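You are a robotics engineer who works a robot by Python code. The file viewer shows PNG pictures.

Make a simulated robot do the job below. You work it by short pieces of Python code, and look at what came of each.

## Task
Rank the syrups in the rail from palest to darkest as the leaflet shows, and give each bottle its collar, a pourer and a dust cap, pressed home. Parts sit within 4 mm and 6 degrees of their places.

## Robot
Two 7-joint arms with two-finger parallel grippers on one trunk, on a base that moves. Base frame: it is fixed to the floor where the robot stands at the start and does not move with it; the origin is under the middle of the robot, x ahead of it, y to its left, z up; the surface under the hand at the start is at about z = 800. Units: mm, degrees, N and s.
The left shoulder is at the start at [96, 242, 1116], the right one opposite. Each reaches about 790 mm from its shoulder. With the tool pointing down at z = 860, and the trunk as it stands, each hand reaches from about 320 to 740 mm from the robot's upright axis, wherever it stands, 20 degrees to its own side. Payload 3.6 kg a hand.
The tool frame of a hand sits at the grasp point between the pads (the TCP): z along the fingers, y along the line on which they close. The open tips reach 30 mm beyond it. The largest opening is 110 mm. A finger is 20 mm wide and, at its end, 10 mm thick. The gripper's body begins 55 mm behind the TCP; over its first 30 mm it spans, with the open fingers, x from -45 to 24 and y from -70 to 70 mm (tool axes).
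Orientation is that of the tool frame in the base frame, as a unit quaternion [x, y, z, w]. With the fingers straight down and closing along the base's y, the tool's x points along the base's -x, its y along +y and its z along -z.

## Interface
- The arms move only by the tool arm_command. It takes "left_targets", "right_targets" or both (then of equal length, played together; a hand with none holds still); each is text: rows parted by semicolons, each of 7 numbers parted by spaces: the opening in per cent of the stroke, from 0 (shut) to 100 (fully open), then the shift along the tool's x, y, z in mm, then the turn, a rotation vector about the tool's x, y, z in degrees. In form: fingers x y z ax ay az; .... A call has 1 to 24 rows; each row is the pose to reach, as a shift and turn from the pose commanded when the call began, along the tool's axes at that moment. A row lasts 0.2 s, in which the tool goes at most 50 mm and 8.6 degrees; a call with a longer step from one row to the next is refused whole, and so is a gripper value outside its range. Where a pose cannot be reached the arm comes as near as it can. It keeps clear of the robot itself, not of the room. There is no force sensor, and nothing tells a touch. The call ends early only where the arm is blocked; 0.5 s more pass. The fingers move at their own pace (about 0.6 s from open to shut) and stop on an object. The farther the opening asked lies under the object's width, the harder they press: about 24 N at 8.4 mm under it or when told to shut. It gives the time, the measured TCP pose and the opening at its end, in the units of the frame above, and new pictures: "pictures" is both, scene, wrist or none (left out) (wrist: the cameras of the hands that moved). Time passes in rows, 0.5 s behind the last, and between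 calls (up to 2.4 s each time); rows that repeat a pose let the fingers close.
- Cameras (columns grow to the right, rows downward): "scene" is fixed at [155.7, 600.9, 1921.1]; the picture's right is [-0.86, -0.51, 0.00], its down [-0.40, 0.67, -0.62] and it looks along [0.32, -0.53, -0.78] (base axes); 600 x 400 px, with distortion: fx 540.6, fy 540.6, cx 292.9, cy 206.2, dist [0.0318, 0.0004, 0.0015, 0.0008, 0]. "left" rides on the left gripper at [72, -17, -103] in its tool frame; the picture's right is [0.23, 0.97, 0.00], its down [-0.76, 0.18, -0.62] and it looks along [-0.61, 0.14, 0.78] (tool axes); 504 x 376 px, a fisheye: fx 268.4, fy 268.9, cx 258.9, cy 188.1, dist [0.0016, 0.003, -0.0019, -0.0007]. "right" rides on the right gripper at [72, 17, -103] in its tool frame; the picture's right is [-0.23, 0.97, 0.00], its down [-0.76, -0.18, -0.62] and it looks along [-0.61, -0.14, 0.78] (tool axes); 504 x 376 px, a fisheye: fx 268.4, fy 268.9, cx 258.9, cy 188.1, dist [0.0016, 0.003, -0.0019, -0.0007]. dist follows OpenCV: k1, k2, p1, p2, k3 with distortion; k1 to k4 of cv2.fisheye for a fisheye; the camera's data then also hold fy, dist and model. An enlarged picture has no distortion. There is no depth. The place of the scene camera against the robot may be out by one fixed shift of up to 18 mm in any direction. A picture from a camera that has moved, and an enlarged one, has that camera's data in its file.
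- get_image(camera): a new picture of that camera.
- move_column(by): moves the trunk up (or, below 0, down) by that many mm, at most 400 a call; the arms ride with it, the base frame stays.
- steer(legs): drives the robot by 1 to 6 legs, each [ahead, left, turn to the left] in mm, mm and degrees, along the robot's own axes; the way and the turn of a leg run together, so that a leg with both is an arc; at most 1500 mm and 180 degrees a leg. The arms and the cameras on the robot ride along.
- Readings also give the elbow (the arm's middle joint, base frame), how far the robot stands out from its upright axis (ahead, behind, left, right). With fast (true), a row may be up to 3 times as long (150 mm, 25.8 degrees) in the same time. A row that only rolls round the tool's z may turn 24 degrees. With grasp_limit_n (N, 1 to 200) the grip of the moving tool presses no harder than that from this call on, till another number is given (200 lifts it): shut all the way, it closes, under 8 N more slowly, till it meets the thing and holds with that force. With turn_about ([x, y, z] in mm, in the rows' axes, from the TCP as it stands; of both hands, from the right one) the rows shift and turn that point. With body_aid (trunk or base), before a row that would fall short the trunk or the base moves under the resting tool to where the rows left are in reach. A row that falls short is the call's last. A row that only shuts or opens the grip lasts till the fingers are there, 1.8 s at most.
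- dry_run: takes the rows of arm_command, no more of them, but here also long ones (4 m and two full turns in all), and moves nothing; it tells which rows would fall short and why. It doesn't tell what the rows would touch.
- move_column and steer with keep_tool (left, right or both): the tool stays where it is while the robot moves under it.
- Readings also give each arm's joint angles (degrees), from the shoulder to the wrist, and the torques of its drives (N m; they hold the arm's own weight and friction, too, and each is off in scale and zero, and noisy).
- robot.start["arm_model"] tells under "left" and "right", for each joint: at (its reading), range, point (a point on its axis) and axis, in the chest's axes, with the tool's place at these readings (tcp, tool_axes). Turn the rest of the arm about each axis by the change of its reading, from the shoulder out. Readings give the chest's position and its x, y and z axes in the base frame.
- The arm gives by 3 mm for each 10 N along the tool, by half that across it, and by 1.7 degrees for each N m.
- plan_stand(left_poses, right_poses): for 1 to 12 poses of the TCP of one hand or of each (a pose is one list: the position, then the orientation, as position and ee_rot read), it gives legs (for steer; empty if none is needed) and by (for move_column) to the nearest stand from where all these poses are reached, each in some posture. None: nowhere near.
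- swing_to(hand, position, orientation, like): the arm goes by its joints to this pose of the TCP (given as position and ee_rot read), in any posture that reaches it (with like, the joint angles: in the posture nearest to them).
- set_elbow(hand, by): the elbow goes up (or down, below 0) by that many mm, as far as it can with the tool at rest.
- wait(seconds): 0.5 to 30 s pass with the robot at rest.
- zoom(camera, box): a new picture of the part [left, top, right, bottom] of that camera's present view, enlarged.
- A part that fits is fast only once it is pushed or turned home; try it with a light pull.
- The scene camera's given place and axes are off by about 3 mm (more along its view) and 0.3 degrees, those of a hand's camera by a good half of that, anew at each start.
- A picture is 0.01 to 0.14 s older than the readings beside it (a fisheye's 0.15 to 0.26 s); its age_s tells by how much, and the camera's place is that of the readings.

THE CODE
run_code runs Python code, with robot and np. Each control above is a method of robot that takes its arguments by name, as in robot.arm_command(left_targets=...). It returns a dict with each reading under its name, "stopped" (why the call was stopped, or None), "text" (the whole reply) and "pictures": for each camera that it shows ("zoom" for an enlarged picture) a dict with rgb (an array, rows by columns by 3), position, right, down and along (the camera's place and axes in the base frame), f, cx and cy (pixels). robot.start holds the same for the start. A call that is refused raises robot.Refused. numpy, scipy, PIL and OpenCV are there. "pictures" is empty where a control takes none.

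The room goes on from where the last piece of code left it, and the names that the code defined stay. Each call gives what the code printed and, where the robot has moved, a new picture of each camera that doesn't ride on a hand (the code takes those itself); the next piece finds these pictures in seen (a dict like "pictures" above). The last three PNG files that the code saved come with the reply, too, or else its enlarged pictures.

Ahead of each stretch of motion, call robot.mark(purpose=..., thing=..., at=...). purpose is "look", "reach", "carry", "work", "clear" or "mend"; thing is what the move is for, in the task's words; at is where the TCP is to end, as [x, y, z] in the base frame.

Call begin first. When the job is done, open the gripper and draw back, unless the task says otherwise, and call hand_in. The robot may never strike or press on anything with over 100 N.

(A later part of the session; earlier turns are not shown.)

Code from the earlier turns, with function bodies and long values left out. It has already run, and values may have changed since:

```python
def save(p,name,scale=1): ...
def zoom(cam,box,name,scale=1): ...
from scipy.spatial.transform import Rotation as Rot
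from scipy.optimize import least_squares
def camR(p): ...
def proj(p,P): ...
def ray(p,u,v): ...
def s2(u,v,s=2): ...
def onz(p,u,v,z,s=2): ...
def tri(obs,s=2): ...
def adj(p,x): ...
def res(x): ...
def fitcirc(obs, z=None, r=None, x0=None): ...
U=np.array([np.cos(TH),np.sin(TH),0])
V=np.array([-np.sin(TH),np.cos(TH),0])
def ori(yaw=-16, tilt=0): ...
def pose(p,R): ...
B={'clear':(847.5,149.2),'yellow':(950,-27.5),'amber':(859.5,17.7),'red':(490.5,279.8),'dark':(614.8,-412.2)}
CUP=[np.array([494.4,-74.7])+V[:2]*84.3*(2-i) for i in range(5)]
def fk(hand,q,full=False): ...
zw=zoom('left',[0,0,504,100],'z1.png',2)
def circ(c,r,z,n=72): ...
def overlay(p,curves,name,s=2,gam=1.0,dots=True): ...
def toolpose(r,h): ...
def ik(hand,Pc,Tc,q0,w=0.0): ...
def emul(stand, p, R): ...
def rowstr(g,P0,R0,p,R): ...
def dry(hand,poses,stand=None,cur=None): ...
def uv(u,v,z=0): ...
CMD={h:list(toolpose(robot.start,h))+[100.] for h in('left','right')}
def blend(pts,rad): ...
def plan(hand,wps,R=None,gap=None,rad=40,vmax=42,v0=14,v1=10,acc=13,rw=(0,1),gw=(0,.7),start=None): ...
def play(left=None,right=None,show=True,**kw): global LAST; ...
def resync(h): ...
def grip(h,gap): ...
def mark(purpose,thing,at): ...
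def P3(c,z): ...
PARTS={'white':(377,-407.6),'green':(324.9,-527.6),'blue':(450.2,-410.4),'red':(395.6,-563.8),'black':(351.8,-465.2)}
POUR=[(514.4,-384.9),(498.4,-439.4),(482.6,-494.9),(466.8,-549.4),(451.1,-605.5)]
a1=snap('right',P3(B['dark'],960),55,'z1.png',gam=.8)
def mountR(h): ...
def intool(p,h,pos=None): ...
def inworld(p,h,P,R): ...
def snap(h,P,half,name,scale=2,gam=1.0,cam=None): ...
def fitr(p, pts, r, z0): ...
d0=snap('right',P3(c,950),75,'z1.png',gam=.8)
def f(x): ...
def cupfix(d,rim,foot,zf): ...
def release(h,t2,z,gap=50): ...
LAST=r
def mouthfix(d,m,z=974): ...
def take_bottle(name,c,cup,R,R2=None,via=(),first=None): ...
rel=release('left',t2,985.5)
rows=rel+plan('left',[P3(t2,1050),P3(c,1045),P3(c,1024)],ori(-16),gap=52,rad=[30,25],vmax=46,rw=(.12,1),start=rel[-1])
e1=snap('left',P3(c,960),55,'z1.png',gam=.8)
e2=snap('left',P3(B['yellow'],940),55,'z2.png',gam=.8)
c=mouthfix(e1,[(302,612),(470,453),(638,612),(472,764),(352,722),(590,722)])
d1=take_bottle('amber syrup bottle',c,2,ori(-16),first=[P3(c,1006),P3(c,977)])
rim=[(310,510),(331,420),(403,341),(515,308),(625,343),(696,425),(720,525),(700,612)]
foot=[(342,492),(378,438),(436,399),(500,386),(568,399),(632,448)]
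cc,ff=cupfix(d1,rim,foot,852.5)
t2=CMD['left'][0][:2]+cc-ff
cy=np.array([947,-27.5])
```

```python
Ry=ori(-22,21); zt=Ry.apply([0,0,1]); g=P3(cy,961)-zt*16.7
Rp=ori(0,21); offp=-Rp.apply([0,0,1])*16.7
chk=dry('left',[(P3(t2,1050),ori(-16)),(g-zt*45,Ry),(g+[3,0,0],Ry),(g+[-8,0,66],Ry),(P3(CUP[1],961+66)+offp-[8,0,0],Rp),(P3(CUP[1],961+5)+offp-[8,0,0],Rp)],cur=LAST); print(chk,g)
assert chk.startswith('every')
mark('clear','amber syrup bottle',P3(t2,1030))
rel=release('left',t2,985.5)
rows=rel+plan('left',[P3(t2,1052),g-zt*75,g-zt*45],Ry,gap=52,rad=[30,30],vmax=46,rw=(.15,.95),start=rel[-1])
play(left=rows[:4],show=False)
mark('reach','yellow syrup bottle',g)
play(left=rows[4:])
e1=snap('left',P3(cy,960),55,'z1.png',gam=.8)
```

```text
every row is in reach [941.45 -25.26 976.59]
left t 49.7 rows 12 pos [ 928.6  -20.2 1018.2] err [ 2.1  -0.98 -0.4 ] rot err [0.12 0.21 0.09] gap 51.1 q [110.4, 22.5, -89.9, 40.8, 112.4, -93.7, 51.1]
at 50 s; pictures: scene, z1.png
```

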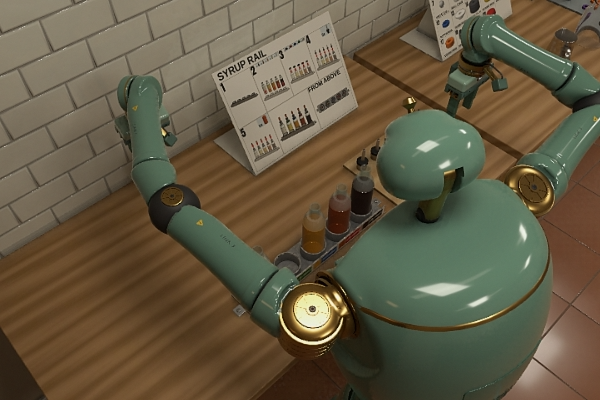

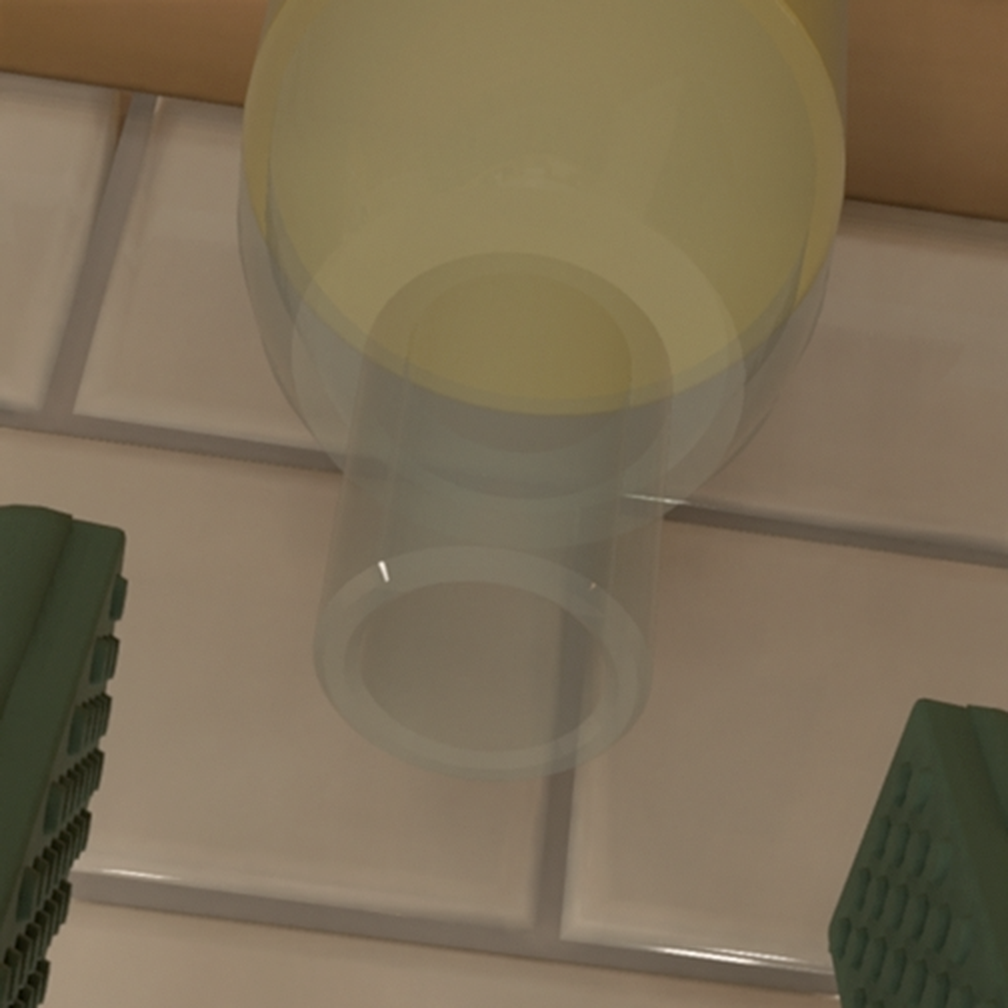

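```python
c=mouthfix(e1,[(314,650),(475,546),(651,675),(490,781),(365,735),(590,755),(600,590)])
print(fitcirc([(e1,[(242,130),(846,170),(560,415),(350,335),(740,350)])],z=917))
assert np.linalg.norm(c-cy)<6
g=P3(c,961)-zt*16.7
play(left=plan('left',[g-zt*28,g],rad=12,v0=12,v1=8,vmax=20)+[[g,Ry,0.]])
assert 23<LAST['left_finger_gap']<28
t=np.array(CUP[1])+[-4.5,0.3]
mark('carry','yellow syrup bottle',P3(t,969)+offp)
play(left=plan('left',[g+[-10,3,66],P3(t+U[:2]*130,1028)+offp,P3(t,1028)+offp,P3(t,1011)+offp],Rp,rad=[35,70,20],v0=10,v1=8,vmax=44,rw=(.12,.9)))
d1=snap('left',P3(t,850),62,'z1.png',gam=.8)
d2=snap('left',P3(t,980),75,'z2.png',gam=.8)
```

```text
mouth by radius [948.86 -28.37 972.46] 0.44 by height [947.16 -27.92  12.82 974.  ]
(array([946.59, -27.52,  26.54, 917.  ]), np.float64(0.6223992801468405))
left t 51.7 rows 5 pos [942.6 -24.2 976.9] err [0.42 1.63 0.31] rot err [ 0.16  0.32 -0.02] gap 25.9 q [105.9, 17.5, -88.7, 29.9, 109.4, -88.2, 43.2]
left t 55.2 rows 15 pos [ 509.2    5.6 1028.2] err [ 2.05 -1.03  1.61] rot err [-0.13 -0.09  0.09] gap 25.9 q [143.3, 26.6, -105.4, 138.6, 131.7, -96.9, 161.4]
at 55 s; pictures: scene, z1.png, z2.png
```

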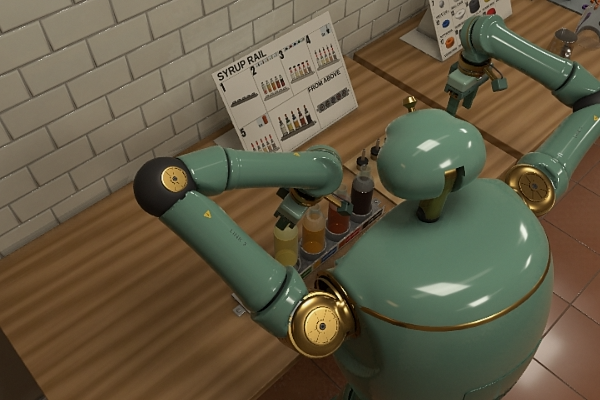

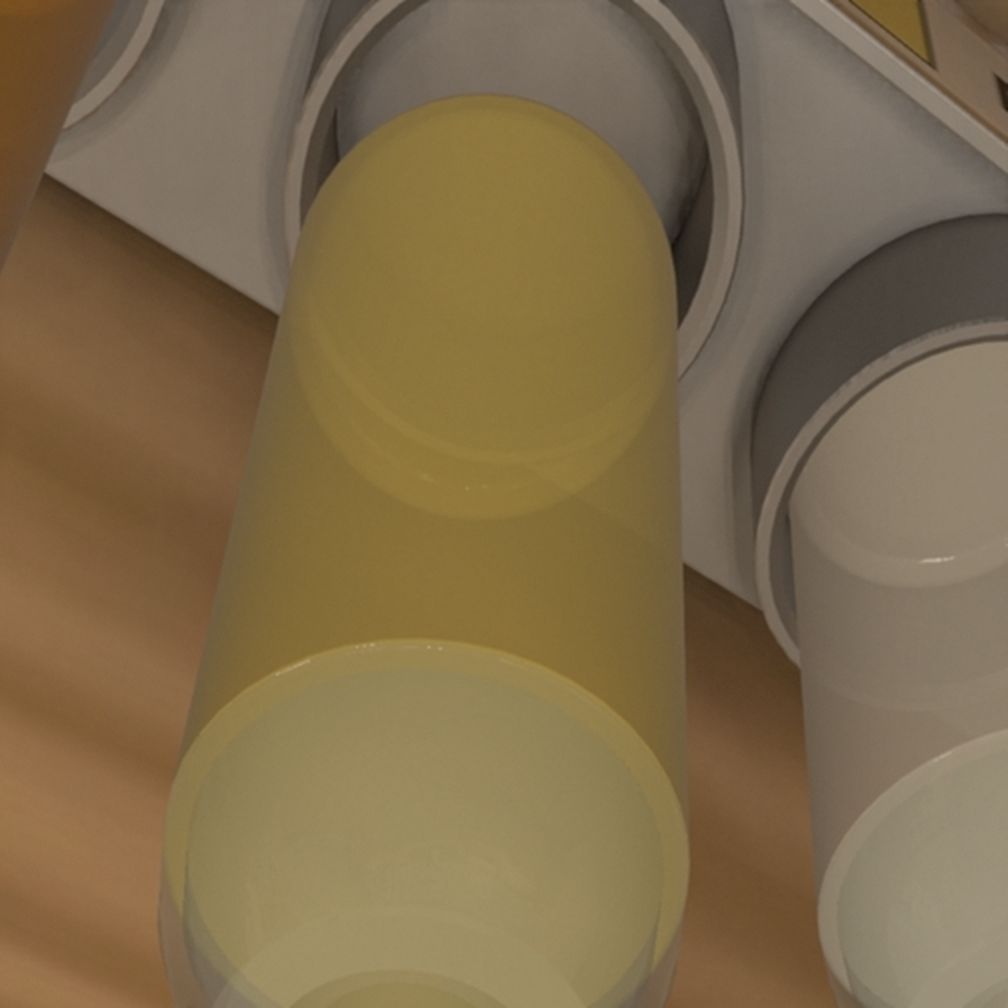

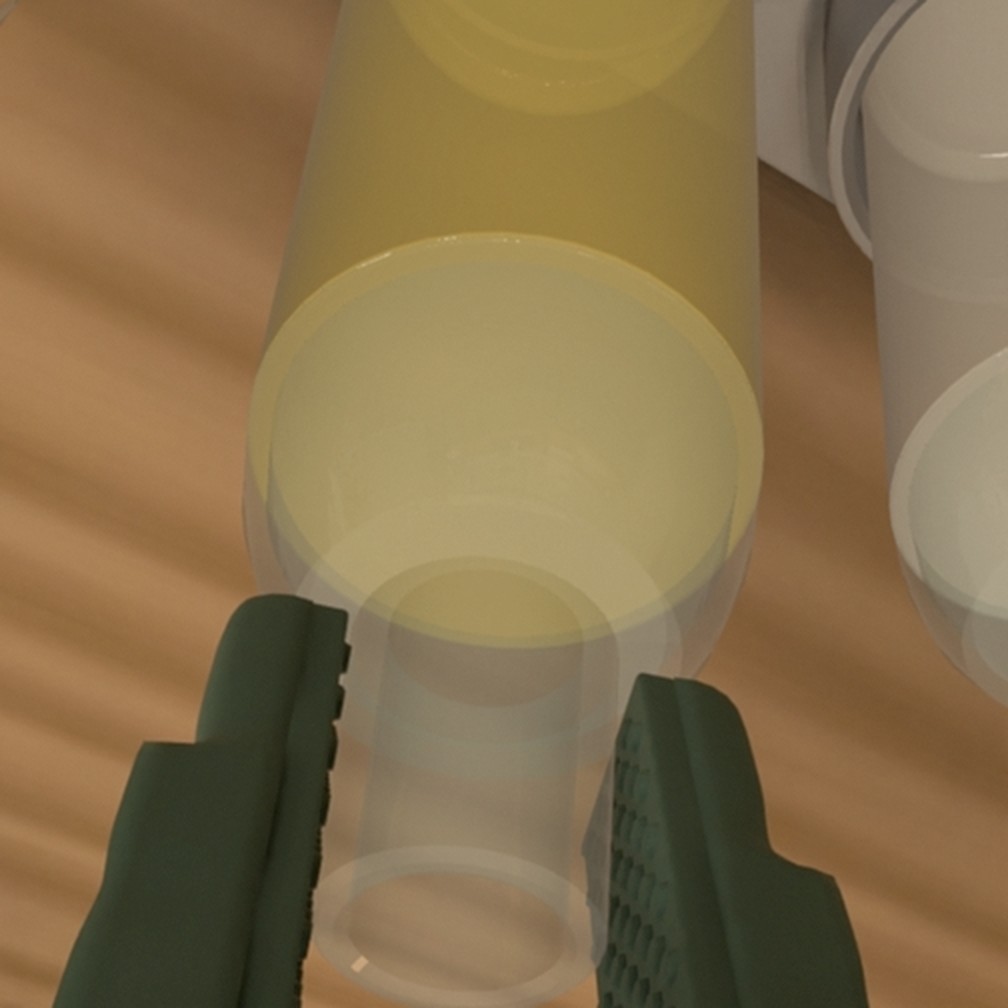

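```python
rim=[(283,190),(300,95),(335,30),(365,0),(668,0),(720,75),(746,200),(728,300),(682,378)]
foot=[(310,210),(350,150),(420,106),(490,94),(565,111),(635,170),(672,255),(390,480),(480,519),(600,480)]
print(fitr(d1,rim,32,840),fitr(d1,foot,26.55,853))
for dz in (11,13,15):
    a=fitcirc([(d1,rim)],z=840)[0]; b=fitcirc([(d1,foot)],z=840+dz)[0]; print(dz,a,b,a[:2]-b[:2])
```

```text
(array([507.63,   7.43, 842.48]), 0.31) (array([513.83,   6.16, 855.57]), 1.12)
11 [508.67   7.6   32.31 840.  ] [515.98   6.47  27.04 851.  ] [-7.31  1.13]
13 [508.67   7.6   32.31 840.  ] [515.04   6.33  26.82 853.  ] [-6.37  1.27]
15 [508.67   7.6   32.31 840.  ] [514.1   6.2  26.6 855. ] [-5.42  1.4 ]
at 55 s; pictures: none, as the robot has not moved
```

```python
p0=CMD['left'][0]+[-6.3,1.3,0]
chk=dry('left',[(p0-[0,0,6],Rp),(p0-[0,0,46],Rp)],cur=LAST); print(chk)
if chk.startswith('every'):
    play(left=plan('left',[p0-[0,0,5],p0-[0,0,44]],rad=4,v0=6,v1=5,acc=5,vmax=13))
    d3=snap('left',P3(t,850),75,'z1.png',gam=.8)
```

```text
every row is in reach
left t 56.6 rows 6 pos [503.2   6.9 985.7] err [ 2.35 -1.03  3.11] rot err [-0.13 -0.2   0.09] gap 25.9 q [138.5, 23.2, -109.5, 142.0, 122.0, -93.4, 167.8]
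at 57 s; pictures: scene, z1.png
```

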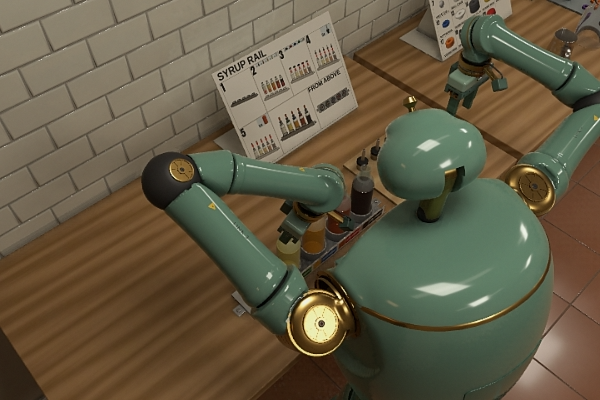

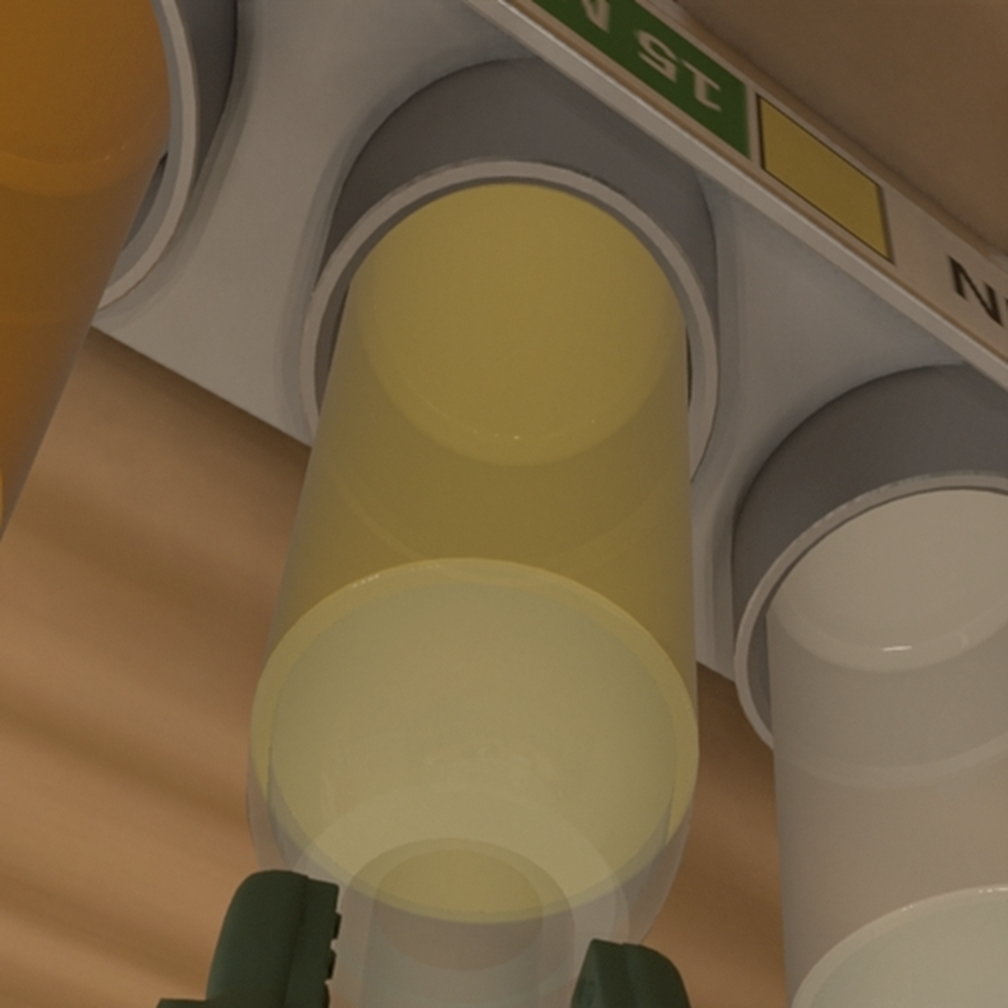

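```python
p0=CMD['left'][0].copy(); park=uv(570,450,1070)
chk=dry('left',[(p0+[0,0,5],Rp),(p0+[8,0,70],Rp),((p0+park)/2+[20,0,45],ori(-8,10)),(park,ori(-16))],cur=LAST); print(chk,park)
assert chk.startswith('every')
mark('clear','yellow syrup bottle',park)
rel=release('left',p0[:2],p0[2]+2.5)
play(left=rel+plan('left',[p0+[8,0,85],park],ori(-16),gap=52,rad=35,vmax=46,rw=(.2,1),start=rel[-1]))
s1=snap('scene',P3(CUP[2],930),75,'z1.png',gam=.8)
k1=snap('right',P3((380,-450),820),120,'z2.png',gam=.9)
```

```text
every row is in reach [ 671.96  275.45 1070.  ]
left t 59.9 rows 14 pos [ 671.1  274.7 1070.4] err [-0.86 -0.75  0.4 ] rot err [-0.13 -0.1   0.26] gap 51.8 q [147.4, 84.8, -109.4, 115.9, 162.5, -144.2, 100.9]
at 60 s; pictures: scene, z1.png, z2.png
```

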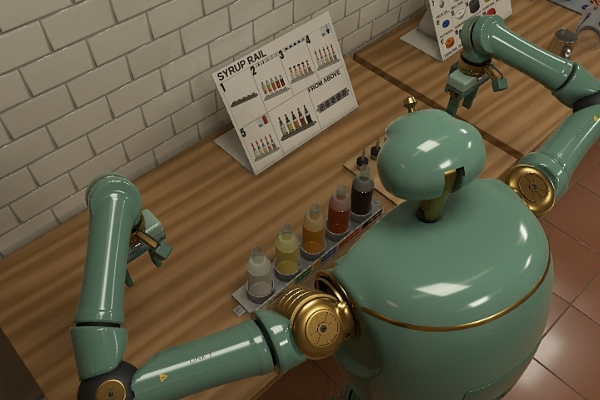

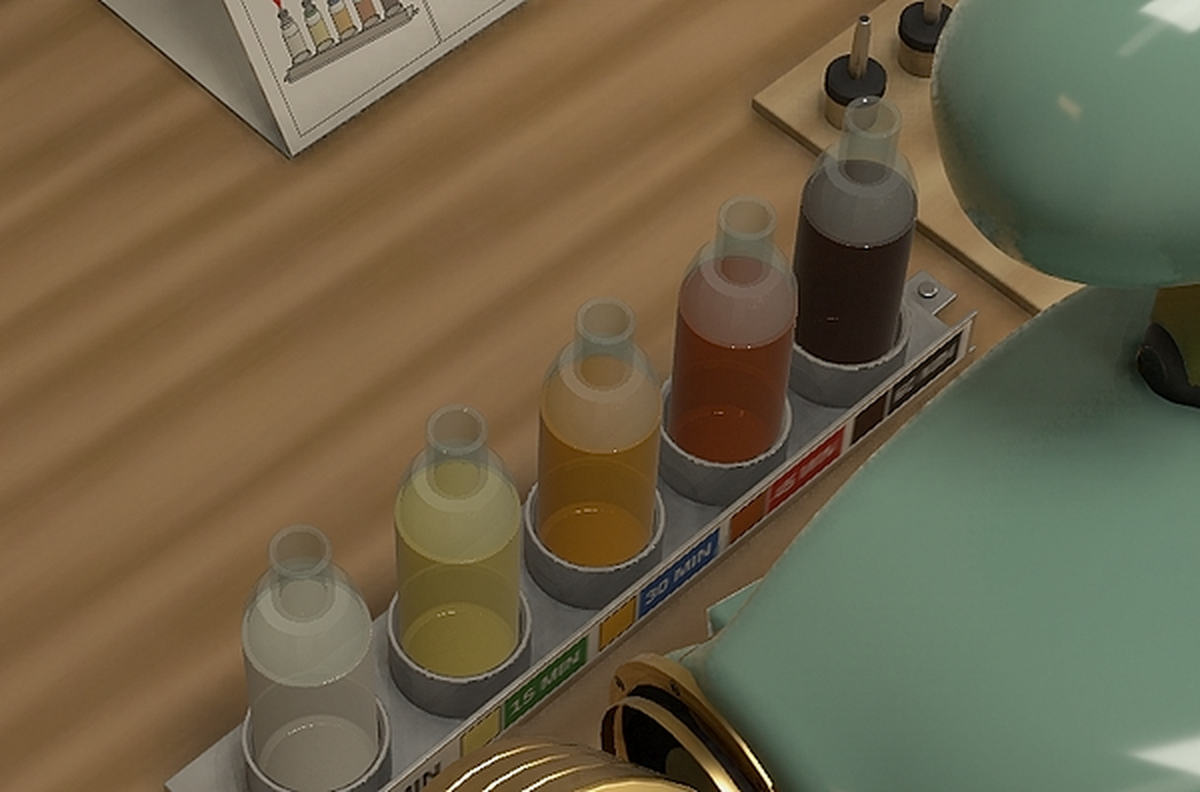

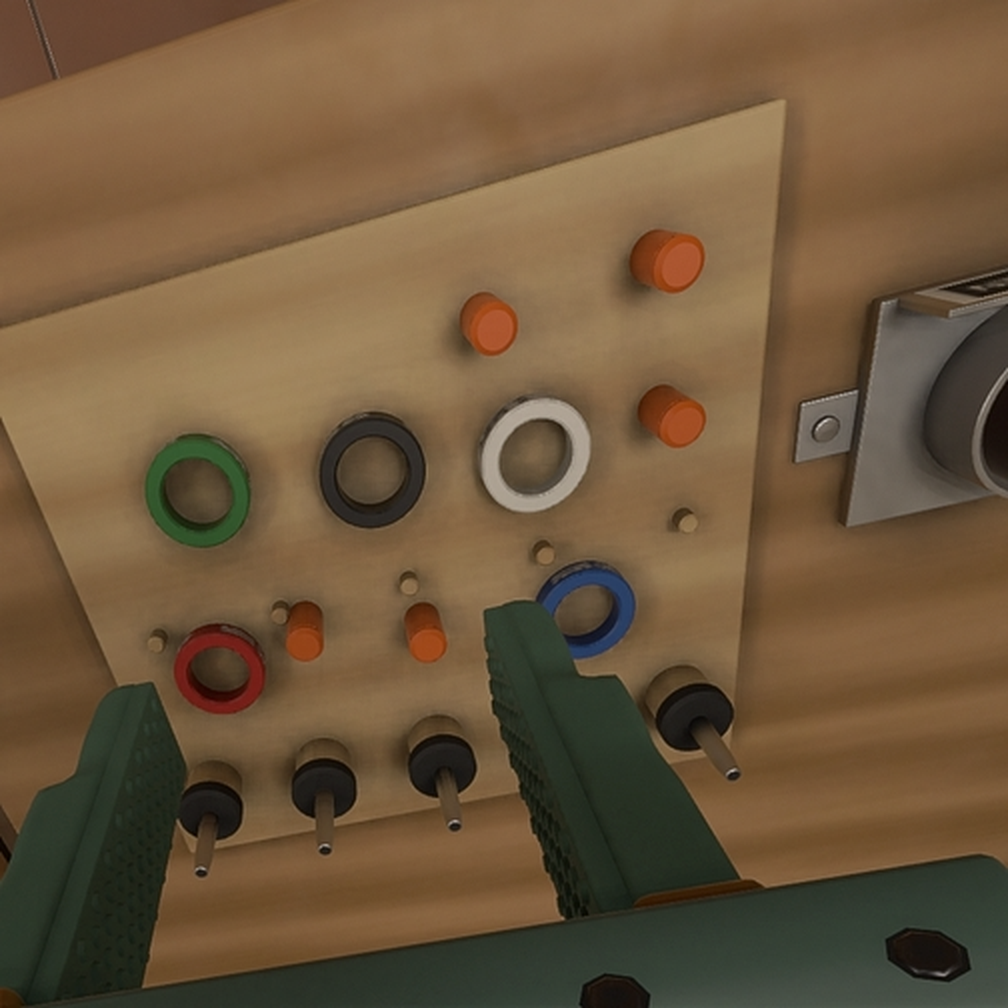

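```python
kc=snap('right',P3((360,-405),825),52,'z1.png',gam=.85)
kp=snap('right',P3(POUR[3],850),42,'z2.png',gam=.7)
kr=snap('right',P3((400,-530),825),50,'z3.png',gam=.85)
zt_=intool(zw,'left')
for u,v in((123,765),(800,778),(262,585),(712,628),(300,880),(705,880)):
    d=ray(zt_,*s2(u,v)); o_=zt_['position']
    print((u,v),[ (o_+d*(x-o_[0])/d[0]).round(0) for x in (24,30)])
```

```text
(123, 765) [array([  24.,  -51., -101.]), array([  30.,  -47., -101.])]
(800, 778) [array([  24.,   50., -101.]), array([  30.,   42., -101.])]
(262, 585) [array([ 24., -53., -78.]), array([ 30., -49., -81.])]
(712, 628) [array([ 24.,  52., -75.]), array([ 30.,  44., -78.])]
(300, 880) [array([  24.,  -27., -109.]), array([  30.,  -26., -108.])]
(705, 880) [array([  24.,   23., -110.]), array([  30.,   18., -109.])]
at 60 s; pictures: z1.png, z2.png, z3.png
```

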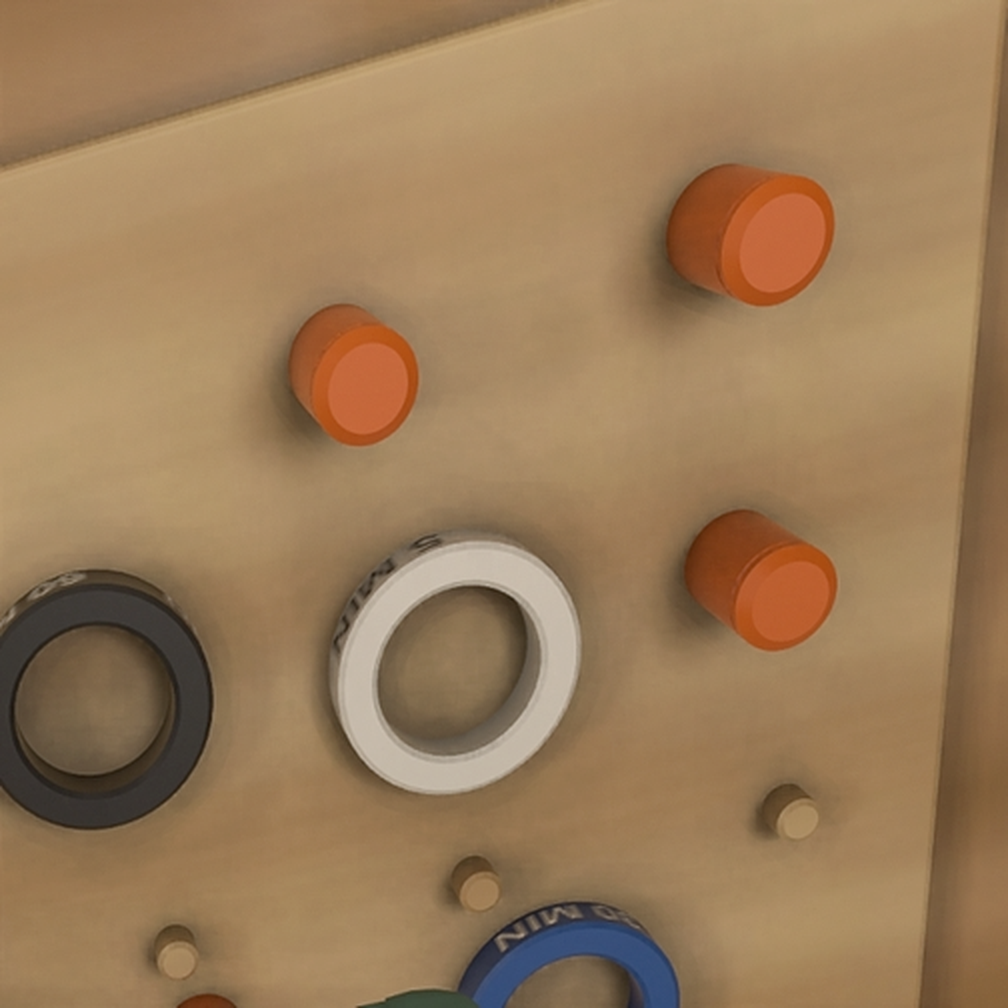

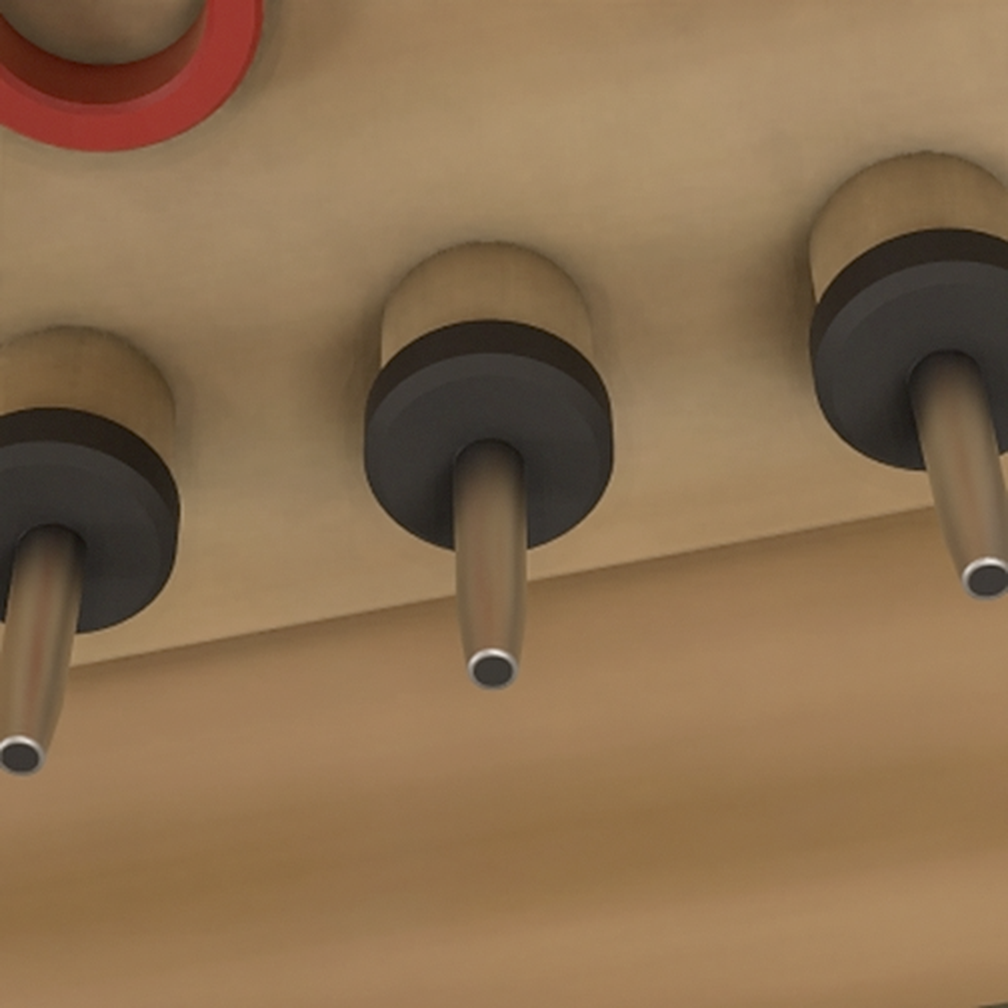

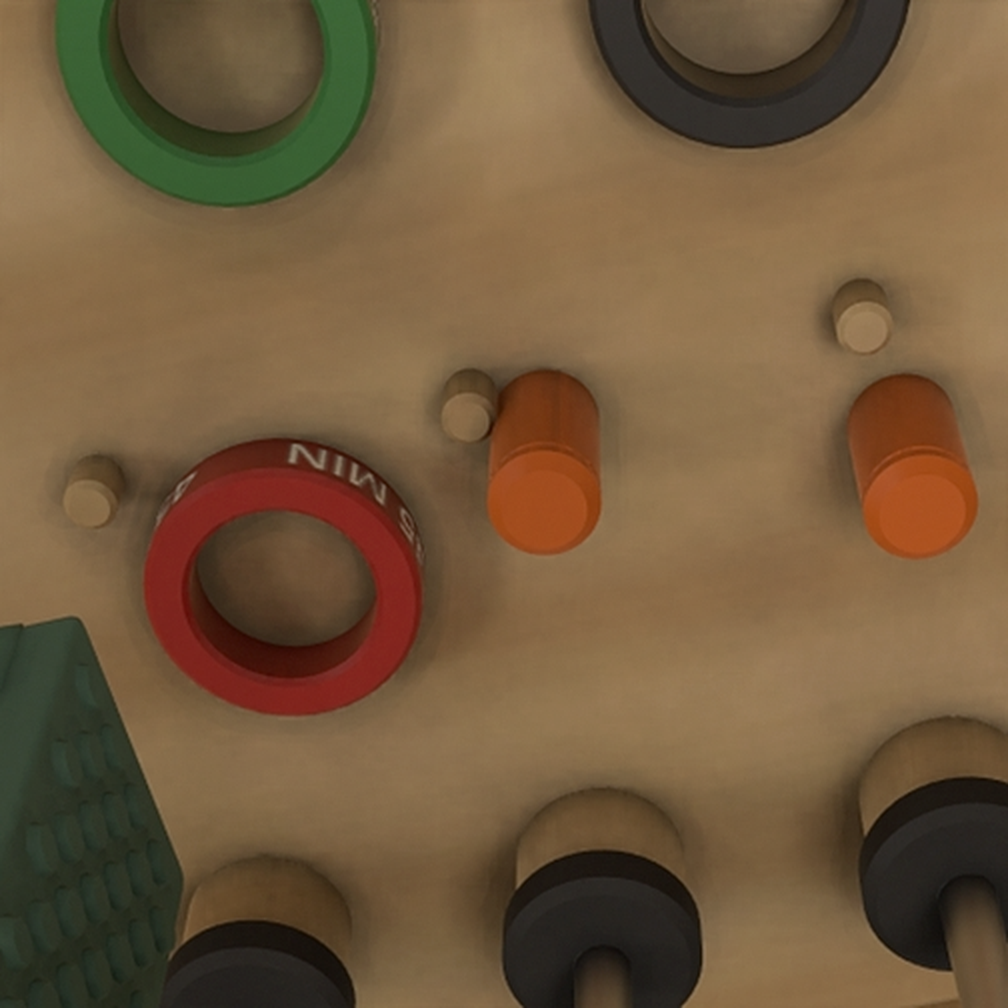

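```python
def coax(p,circles,zref):
    # circles: dict name->pts ; first has known z ; returns axis and (r,z) of each
    names=list(circles); n=len(names)
    def f(x):
        o=[]
        for i,k in enumerate(names):
            for u,v in circles[k]:
                P=onz(p,u,v,x[3+2*i]); o.append(np.hypot(P[0]-x[0],P[1]-x[1])-x[2+2*i])
        return np.array(o+[10*(x[3]-zref)])
    m=np.mean([onz(p,u,v,zref) for u,v in circles[names[0]]],0)
    s=least_squares(f,[m[0],m[1]]+[8,zref]*n); return s.x[:2].round(2),{k:s.x[2+2*i:4+2*i].round(2) for i,k in enumerate(names)},np.abs(s.fun).max().round(2)
print('pourer',coax(kp,{'holderfoot':[(384,310),(420,260),(485,240),(550,260),(590,310)],
 'flbot':[(366,410),(410,343),(488,319),(565,343),(610,410)],
 'fltop':[(364,450),(405,380),(488,352),(570,380),(614,450),(570,528),(410,528)],
 'flflat':[(385,430),(420,392),(488,373),(560,395)],
 'spoutfoot':[(454,470),(465,448),(489,439),(514,448),(525,470)],
 'tip':[(467,668),(492,648),(518,668),(492,689)]},810))
print('collar',coax(kr,{'inbot':[(198,575),(225,625),(300,647),(355,627),(377,590)],'intop':[(188,590),(280,510),(378,600),(285,679)],'outtop':[(144,590),(280,466),(422,600),(290,716)],'outbot':[(200,462),(285,438),(370,465)]},810))
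print('cap',coax(kr,{'bot':[(850,420),(870,385),(903,374),(940,390),(955,420)],'top':[(878,510),(920,472),(963,510),(921,546)],'sh':[(863,505),(919,455),(977,505),(921,558)]},810))
print('peg',coax(kr,{'bot':[(834,305),(858,279),(885,295)],'top':[(838,327),(864,301),(891,327),(864,353)]},810))
pix={'white':(535,454,823),'black':(372,472,823),'green':(197,493,823),'red':(220,672,823),'blue':(586,613,823),
'c1':(679,423,839),'c2':(678,262,839),'c3':(493,328,839),'c4':(428,644,839),'c5':(304,643,839),
'g1':(686,522,820),'g2':(544,554,820),'g3':(408,585,820),'g4':(279,614,820),'g5':(156,643,820),
'p1':(733,773,882),'p3':(455,825,882),'p4':(325,849,882),'p5':(201,872,882)}
W={k:onz(k1,*v) for k,v in pix.items()}
W['p2']=(W['p1']+W['p3'])/2
for k,v in W.items(): print(k,v,'uv',(v@U).round(1),(v@V).round(1))
```

```text
pourer (array([ 466.42, -551.05]), {'holderfoot': array([ 13.67, 810.  ]), 'flbot': array([ 15.79, 832.19]), 'fltop': array([ 15.75, 839.45]), 'flflat': array([ 39.93, 772.79]), 'spoutfoot': array([ 16.94, 817.16]), 'tip': array([  3.07, 881.35])}, np.float64(7.03))
collar (array([ 396.01, -567.2 ]), {'inbot': array([ 14.16, 810.  ]), 'intop': array([ 14.42, 818.95]), 'outtop': array([ 21.23, 818.57]), 'outbot': array([ 21.02, 808.16])}, np.float64(0.33))
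cap (array([ 420.97, -474.51]), {'bot': array([  7.88, 810.  ]), 'top': array([  5.85, 837.59]), 'sh': array([  8. , 836.9])}, np.float64(0.26))
peg (array([ 401.07, -471.84]), {'bot': array([  3.76, 810.  ]), 'top': array([  3.81, 818.25])}, np.float64(0.11))
white [ 374.12 -406.33  823.  ] uv 471.6 -287.5
black [ 349.04 -464.3   823.  ] uv 463.5 -350.1
green [ 321.92 -528.6   823.  ] uv 455.2 -419.4
red [ 393.05 -564.55  823.  ] uv 533.4 -434.3
blue [ 447.52 -409.57  823.  ] uv 543.1 -270.3
c1 [ 383.99 -358.91  839.  ] uv 468.0 -239.2
c2 [ 335.23 -347.07  839.  ] uv 417.9 -241.2
c3 [ 323.1 -406.3  839. ] uv 422.6 -301.5
c4 [ 418.99 -473.99  839.  ] uv 533.4 -340.1
c5 [ 392.58 -519.81  839.  ] uv 520.7 -391.5
g1 [ 430.76 -361.18  820.  ] uv 513.6 -228.4
g2 [ 414.88 -416.46  820.  ] uv 513.6 -286.0
g3 [ 399.06 -472.07  820.  ] uv 513.7 -343.8
g4 [ 383.16 -527.27  820.  ] uv 513.7 -401.2
g5 [ 367.84 -582.75  820.  ] uv 514.2 -458.8
p1 [ 512.44 -383.55  882.  ] uv 598.3 -227.4
p3 [ 481.36 -494.67  882.  ] uv 599.1 -342.8
p4 [ 465.57 -550.46  882.  ] uv 599.3 -400.8
p5 [ 449.85 -606.23  882.  ] uv 599.5 -458.8
p2 [ 496.9  -439.11  882.  ] uv 598.7 -285.1
at 60 s; pictures: none, as the robot has not moved
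```

```python
from scipy.ndimage import gaussian_filter, map_coordinates
from scipy.optimize import minimize
def grads(p,sig):
    key=('g',sig)
    if key not in p:
        a=np.log(np.asarray(p['rgb']).astype(float)+12)
        p[key]=(np.stack([gaussian_filter(a[...,k],sig,order=(0,1)) for k in range(3)],-1),np.stack([gaussian_filter(a[...,k],sig,order=(1,0)) for k in range(3)],-1))
    return p[key]
def arcpts(p,c,r,z,a0=-180,a1=180,n=None):
    # angle 0 points to the camera
    b=np.arctan2(p['position'][1]-c[1],p['position'][0]-c[0]); n=n or max(12,int((a1-a0)/3))
    a=b+np.radians(np.linspace(a0,a1,n)); 
    return np.stack([c[0]+r*np.cos(a),c[1]+r*np.sin(a),np.full(n,z)],1),np.stack([-np.sin(a),np.cos(a),0*a],1)
def escore(p,c,r,z,a0,a1,sig,sat=0.012):
    P,T=arcpts(p,c,r,z,a0,a1); q=proj(p,P); t=proj(p,P+.1*T)-q; t/=np.linalg.norm(t,axis=1)[:,None]
    gx,gy=grads(p,sig); g=0
    for k in range(3):
        g=g+(map_coordinates(gx[...,k],[q[:,1],q[:,0]],order=1)*t[:,1]-map_coordinates(gy[...,k],[q[:,1],q[:,0]],order=1)*t[:,0])**2
    g=np.sqrt(g/3)*sig/1.2
    return (g/(g+sat)).sum()
def fitmodel(p,model,X0,rng=4,zr=3,freez=True,sat=0.012):
    # model: list of (r,dz,a0,a1)
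    X0=np.array(X0,float)
    def S(X,sig): return sum(escore(p,X,r,X[2]+dz,a0,a1,sig,sat) for r,dz,a0,a1 in model)
    d=X0-p['position']; d/=abs(d[2])
    cand=[(S(X0+[dx,dy,0],2.5),dx,dy) for dx in np.arange(-rng,rng+.01,.5) for dy in np.arange(-rng,rng+.01,.5)]
    cand.sort(reverse=True); best=None; seen_=[]
    for s_,dx,dy in cand[:25]:
        if any(np.hypot(dx-a,dy-b)<1.1 for a,b in seen_): continue
        seen_.append((dx,dy))
        if len(seen_)>3: break
        for dz in ((-zr*.6,0,zr*.6) if freez else (0,)):
            g=lambda x: X0+[x[0],x[1],0]-d*(x[2]*4 if freez else 0)
            x0=np.array([dx,dy,dz/4]); sim=np.vstack([x0,x0+np.eye(3)*.25])
            r_=minimize(lambda x:-S(g(x),1.2)+(abs(x[2]*4)>zr)*100,x0,method='Nelder-Mead',options=dict(initial_simplex=sim,xatol=.02,fatol=.02))
            if best is None or r_.fun<best[0]: best=(r_.fun,g(r_.x))
    n=sum(max(12,int((a1-a0)/3)) for r,dz,a0,a1 in model)
    return best[1],round(-best[0]/n,2)
def mcurves(p,model,X): return [arcpts(p,X,r,X[2]+dz,a0,a1,max(8,int((a1-a0)/7)))[0] for r,dz,a0,a1 in model]
# tune the bottle's circles on the first close picture
pb=inworld(a1,'right',np.array([614.8,-412.2,1022]),ori(-16)); X,sc=fitmodel(pb,[(13,0,-180,180)],[612.3,-413.3,975],rng=1.5); print(X,sc)
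for r,dz,a0,a1_ in [(13,-32,-180,180),(9.5,-32,-180,180),(9.5,0,-180,180),(18.5,-32,-90,90),(26.5,-57,-90,90),(24,-57,-90,90)]:
    r_=minimize(lambda x:-escore(pb,X,x[0],X[2]+x[1],a0,a1_,1.2),[r,dz],method='Nelder-Mead',options=dict(initial_simplex=np.array([[r,dz],[r+.2,dz],[r,dz+.5]]))); print((r,dz),r_.x,r_.fun/((a1_-a0)/3))
ft=intool(dict(d0),'right')
for u,v in((633,390),(745,385),(795,528),(852,528),(895,690),(985,940)):
    d=ray(ft,*s2(u,v)); o_=ft['position']; print((u,v),(o_+d*(9.8-o_[0])/d[0]).round(1))
```

```text
[ 612.2  -413.25  975.38] 0.77
(13, -32) [ 12.97 -31.72] -0.6969735115965338
(9.5, -32) [  9.47 -33.71] -0.7915194272509384
(9.5, 0) [ 9.51 -0.09] -0.710221053756554
(18.5, -32) [ 18.92 -31.85] -0.5923242808225486
(26.5, -57) [ 26.82 -56.97] -0.8404413827390176
(24, -57) [ 24.34 -57.6 ] -0.7391780473669954
(633, 390) [ 9.8 13.9 30.1]
(745, 385) [ 9.8 23.2 26.5]
(795, 528) [ 9.8 23.8  2.4]
(852, 528) [ 9.8 27.6  0.9]
(895, 690) [  9.8  26.8 -18.8]
(985, 940) [  9.8  27.  -41.2]
at 60 s; pictures: none, as the robot has not moved
```

```python
BOT=[(13,0,-180,180),(9.5,0,-180,180),(13,-31.8,-120,120),(9.47,-33.7,-180,180),(18.9,-31.9,-90,90),(26.8,-57,-90,90),(24.35,-57.6,-90,90)]
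RAD={k:(21.1 if k in PARTS else 8 if k[0]=='c' else 3.8 if k[0]=='g' else 16) for k in W}
def clear(k,yaw,gap,gone=()):
    a=np.radians(yaw); ex=np.array([np.cos(a),np.sin(a)]); ey=np.array([-np.sin(a),np.cos(a)]); m=(99,'')
    for j in W:
        if j==k or j in gone: continue
        d=W[j][:2]-W[k][:2]; x=abs(d@ex); y=abs(d@ey)
        dd=np.hypot(max(x-10.5,0),max(y-gap/2-12,gap/2-y,0))-RAD[j]; m=min(m,(round(dd,1),j))
    return m
gone=[]
for k in ('white','green','blue','red','black'):
    print(k,[(y,*clear(k,y,52,gone)) for y in range(-76,60,15)]); gone.append(k)
for k in ('c1','c2','c3','c4','c5'):
    print(k,[(y,*clear(k,y,28,gone)) for y in range(-46,30,15)])
MOUTH=[onz(s1,u,v,982) for u,v in((300,550),(457,429),(605,321),(746,217),(873,117))]; print(np.array(MOUTH),np.array(MOUTH)[:,:2]-np.array(CUP))
for yaw in (-46,-16,14,29):
    print(yaw,dry('right',[(P3(CUP[i],z),ori(yaw)) for i in (4,2,0) for z in (1110,975)],cur=LAST)[:200])
```

```text
white [(-76, np.float64(3.6), 'c3'), (-61, np.float64(7.7), 'c3'), (-46, np.float64(3.4), 'black'), (-31, np.float64(1.5), 'c1'), (-16, np.float64(2.3), 'c1'), (-1, np.float64(1.6), 'c1'), (14, np.float64(4.0), 'c1'), (29, np.float64(13.1), 'c1'), (44, np.float64(8.0), 'g2'), (59, np.float64(-1.0), 'g2')]
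green [(-76, np.float64(18.2), 'g4'), (-61, np.float64(15.6), 'black'), (-46, np.float64(10.1), 'black'), (-31, np.float64(10.0), 'black'), (-16, np.float64(10.2), 'black'), (-1, np.float64(9.8), 'black'), (14, np.float64(15.0), 'black'), (29, np.float64(23.1), 'red'), (44, np.float64(19.3), 'red'), (59, np.float64(20.4), 'red')]
blue [(-76, np.float64(-3.8), 'g2'), (-61, np.float64(-3.8), 'g2'), (-46, np.float64(3.4), 'g2'), (-31, np.float64(10.5), 'g2'), (-16, np.float64(15.5), 'g1'), (-1, np.float64(8.5), 'g1'), (14, np.float64(9.2), 'g1'), (29, np.float64(5.8), 'p2'), (44, np.float64(2.1), 'p2'), (59, np.float64(3.5), 'p2')]
red [(-76, np.float64(-2.7), 'g5'), (-61, np.float64(-3.8), 'g5'), (-46, np.float64(-3.8), 'g5'), (-31, np.float64(-2.1), 'g5'), (-16, np.float64(-2.6), 'c5'), (-1, np.float64(-3.8), 'g4'), (14, np.float64(-3.2), 'g4'), (29, np.float64(-3.8), 'g4'), (44, np.float64(4.5), 'g4'), (59, np.float64(12.6), 'g4')]
black [(-76, np.float64(8.8), 'g3'), (-61, np.float64(16.8), 'g3'), (-46, np.float64(26.0), 'g3'), (-31, np.float64(33.2), 'g3'), (-16, np.float64(24.2), 'c3'), (-1, np.float64(17.5), 'c3'), (14, np.float64(16.6), 'c3'), (29, np.float64(17.3), 'c3'), (44, np.float64(16.4), 'c3'), (59, np.float64(8.6), 'g3')]
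c1 [(-46, np.float64(20.6), 'g1'), (-31, np.float64(27.0), 'g1'), (-16, np.float64(31.4), 'g1'), (-1, np.float64(30.6), 'c2'), (14, np.float64(26.0), 'c2'), (29, np.float64(19.6), 'c2')]
c2 [(-46, np.float64(23.9), 'c1'), (-31, np.float64(24.5), 'c3'), (-16, np.float64(26.3), 'c3'), (-1, np.float64(25.4), 'c3'), (14, np.float64(24.5), 'c3'), (29, np.float64(19.6), 'c1')]
c3 [(-46, np.float64(25.6), 'c2'), (-31, np.float64(24.5), 'c2'), (-16, np.float64(26.3), 'c2'), (-1, np.float64(25.4), 'c2'), (14, np.float64(24.5), 'c2'), (29, np.float64(27.0), 'c2')]
c4 [(-46, np.float64(1.0), 'g3'), (-31, np.float64(5.5), 'g3'), (-16, np.float64(10.0), 'g3'), (-1, np.float64(11.8), 'g3'), (14, np.float64(7.3), 'g3'), (29, np.float64(2.8), 'g3')]
c5 [(-46, np.float64(-1.8), 'g4'), (-31, np.float64(-1.0), 'g4'), (-16, np.float64(0.4), 'g4'), (-1, np.float64(2.6), 'g4'), (14, np.float64(5.3), 'g4'), (29, np.float64(8.3), 'g4')]
[[ 540.52   87.41  982.  ]
 [ 518.38    4.67  982.  ]
 [ 494.51  -75.64  982.  ]
 [ 470.68 -157.37  982.  ]
 [ 449.65 -238.76  982.  ]] [[-0.35  0.05]
 [ 0.74 -1.66]
 [ 0.11 -0.94]
 [-0.48 -1.64]
 [ 1.73 -1.99]]
-46 right hand would fall short: row 5, 6 (row 5: joint 2, 5 at its end (1 is at the shoulder); short by 8.0 mm and 0.0 degrees; no clear posture reaches the last pose from here; it does with the base 71.
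-16 right hand would fall short: row 5, 6 (row 5: joint 2 at its end (1 is at the shoulder); short by 8.0 mm and 0.0 degrees; no clear posture reaches the last pose from here; it does with the base 71.0 m
14 right hand would fall short: row 5, 6 (row 5: joint 2, 5 at its end (1 is at the shoulder); short by 8.0 mm and 0.0 degrees; no clear posture reaches the last pose from here; it does with the base 0.0
29 right hand would fall short: row 5, 6 (row 5: joint 2, 5 at its end (1 is at the shoulder); short by 8.0 mm and 0.0 degrees; no clear posture reaches the last pose from here; it does with the base 71.
at 60 s; pictures: scene
```

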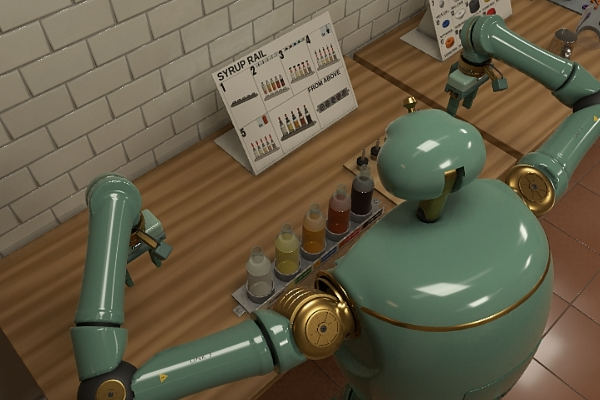

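```python
HERE=(142.1,60.1,-26.1)
def emul(stand,p,R):
    Rz=Rot.from_euler('z',HERE[2]-stand[2],degrees=True)
    return Rz.apply(np.array(p)-[stand[0],stand[1],0])+[HERE[0],HERE[1],0],Rz*R
YAWC={'white':29,'green':14,'blue':-16,'red':59,'black':-16}
for bu,bv,hd in ((120,97,-14),(70,90,-14),(70,97,-18),(50,80,-16)):
    stand=(*uv(bu,bv)[:2],hd); print((bu,bv,hd))
    for yaw in (-16,14,29): print('  ',yaw,dry('right',[(P3(CUP[i],z),ori(yaw)) for i in (4,2,0) for z in (1120,975)]+[(P3(CUP[0]+V[:2]*15,1120),ori(yaw))],stand,cur=LAST)[:130])
    print('  parts',dry('right',[(P3(W[k],z),ori(y)) for k,y in (('white',29),('green',14),('red',59),('blue',-16),('c2',0),('c3',0),('p5',0),('p1',0)) for z in (930,838)],stand,cur=LAST)[:200])
print(LAST['left_elbow'],np.array(LAST['left_elbow'])@V,LAST['stands out'])
zl=inworld(zoom('left',[250,0,504,300],'z1.png',2),'left',*CMD['left'][:2])
```

```text
(120, 97, -14)
   -16 every row is in reach
   14 every row is in reach
   29 every row is in reach
  parts right hand would fall short: row 9, 10, 11 (row 9: joint 4 at its end (1 is at the shoulder); short by 29.0 mm and 3.0 degrees; another posture of the arm reaches the last pose; with body_aid the robo
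(70, 90, -14)
   -16 every row is in reach
   14 every row is in reach
   29 every row is in reach
  parts every row is in reach
(70, 97, -18)
   -16 every row is in reach
   14 every row is in reach
   29 every row is in reach
  parts every row is in reach
(50, 80, -16)
   -16 every row is in reach
   14 every row is in reach
   29 every row is in reach
  parts every row is in reach
[512.5, 488.4, 1150.3] 610.744357152487 [448.0, 293.0, 615.0, 611.0]
at 60 s; pictures: scene, z1.png
```

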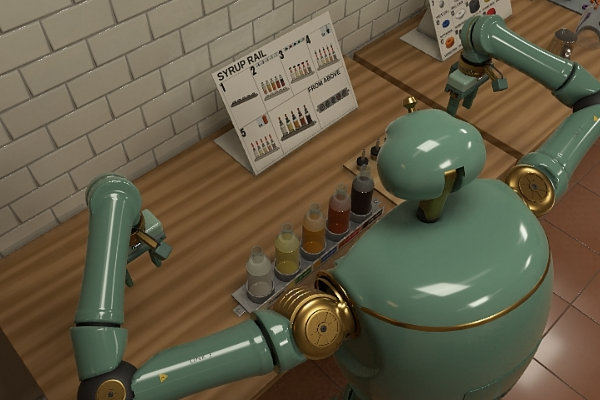

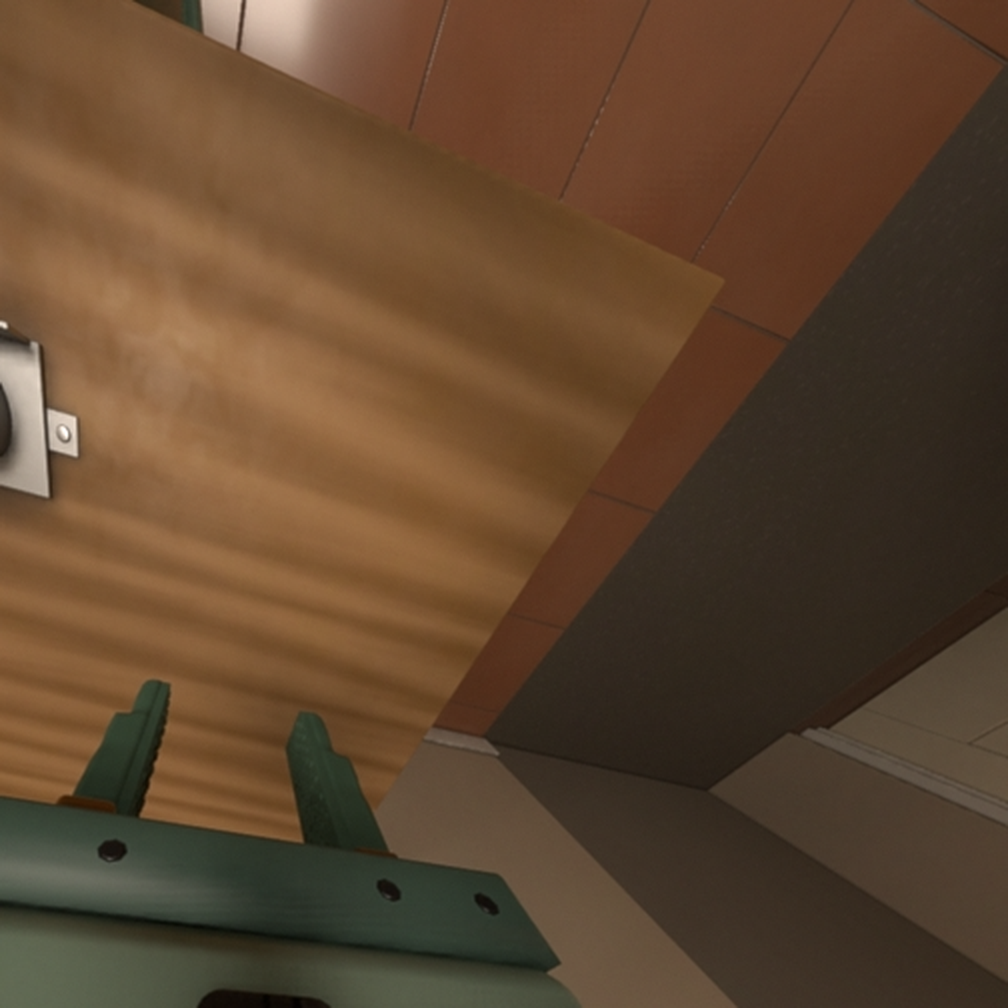

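```python
mark('reach','white collar',P3(W['white'],842))
r=robot.steer(legs=[[-54.2,-11.8,10.1]]); LAST=r; print(r['stopped'],r['robot x, y, heading'])
new=r['robot x, y, heading']; Rz=Rot.from_euler('z',new[2]-HERE[2],degrees=True)
for h in CMD:
    CMD[h][0]=Rz.apply(CMD[h][0]-[HERE[0],HERE[1],0])+[new[0],new[1],0]; CMD[h][1]=Rz*CMD[h][1]
    g=robot.get_image(camera=h)['pictures'][h]
    print(h,CMD[h][0],toolpose(LAST,h)[0],g['position']-CMD[h][1].apply([72,17 if h=='right' else -17,-103]),np.degrees(Rot.from_matrix(camR(g)@(CMD[h][1].as_matrix()@mountR(h)).T).as_rotvec()))
HERE=tuple(new)
c=W['white'][:2]
play(right=plan('right',[P3(c,930),P3(c,885)],ori(29),gap=54,rad=40,vmax=40,rw=(0,.9)))
k2=snap('right',P3(c,818),55,'z1.png',gam=.85)
```

```text
None [89.8, 68.0, -16.0]
left [ 573.68  372.94 1070.  ] [ 570.   371.1 1069.2] [ 571.17  373.81 1070.1 ] [-0.06 -0.2   0.17]
right [ 360.53 -425.64 1060.  ] [ 357.6 -428.6 1059.7] [ 356.79 -429.65 1058.5 ] [-0.17 -0.17  0.08]
right t 63.4 rows 8 pos [ 373.4 -408.9  885.6] err [-0.72 -2.57  0.6 ] rot err [-0.14  0.08 -0.04] gap 54.7 q [93.9, 81.1, -88.8, 122.3, 116.8, -102.2, 28.2]
at 63 s; pictures: scene, z1.png
```

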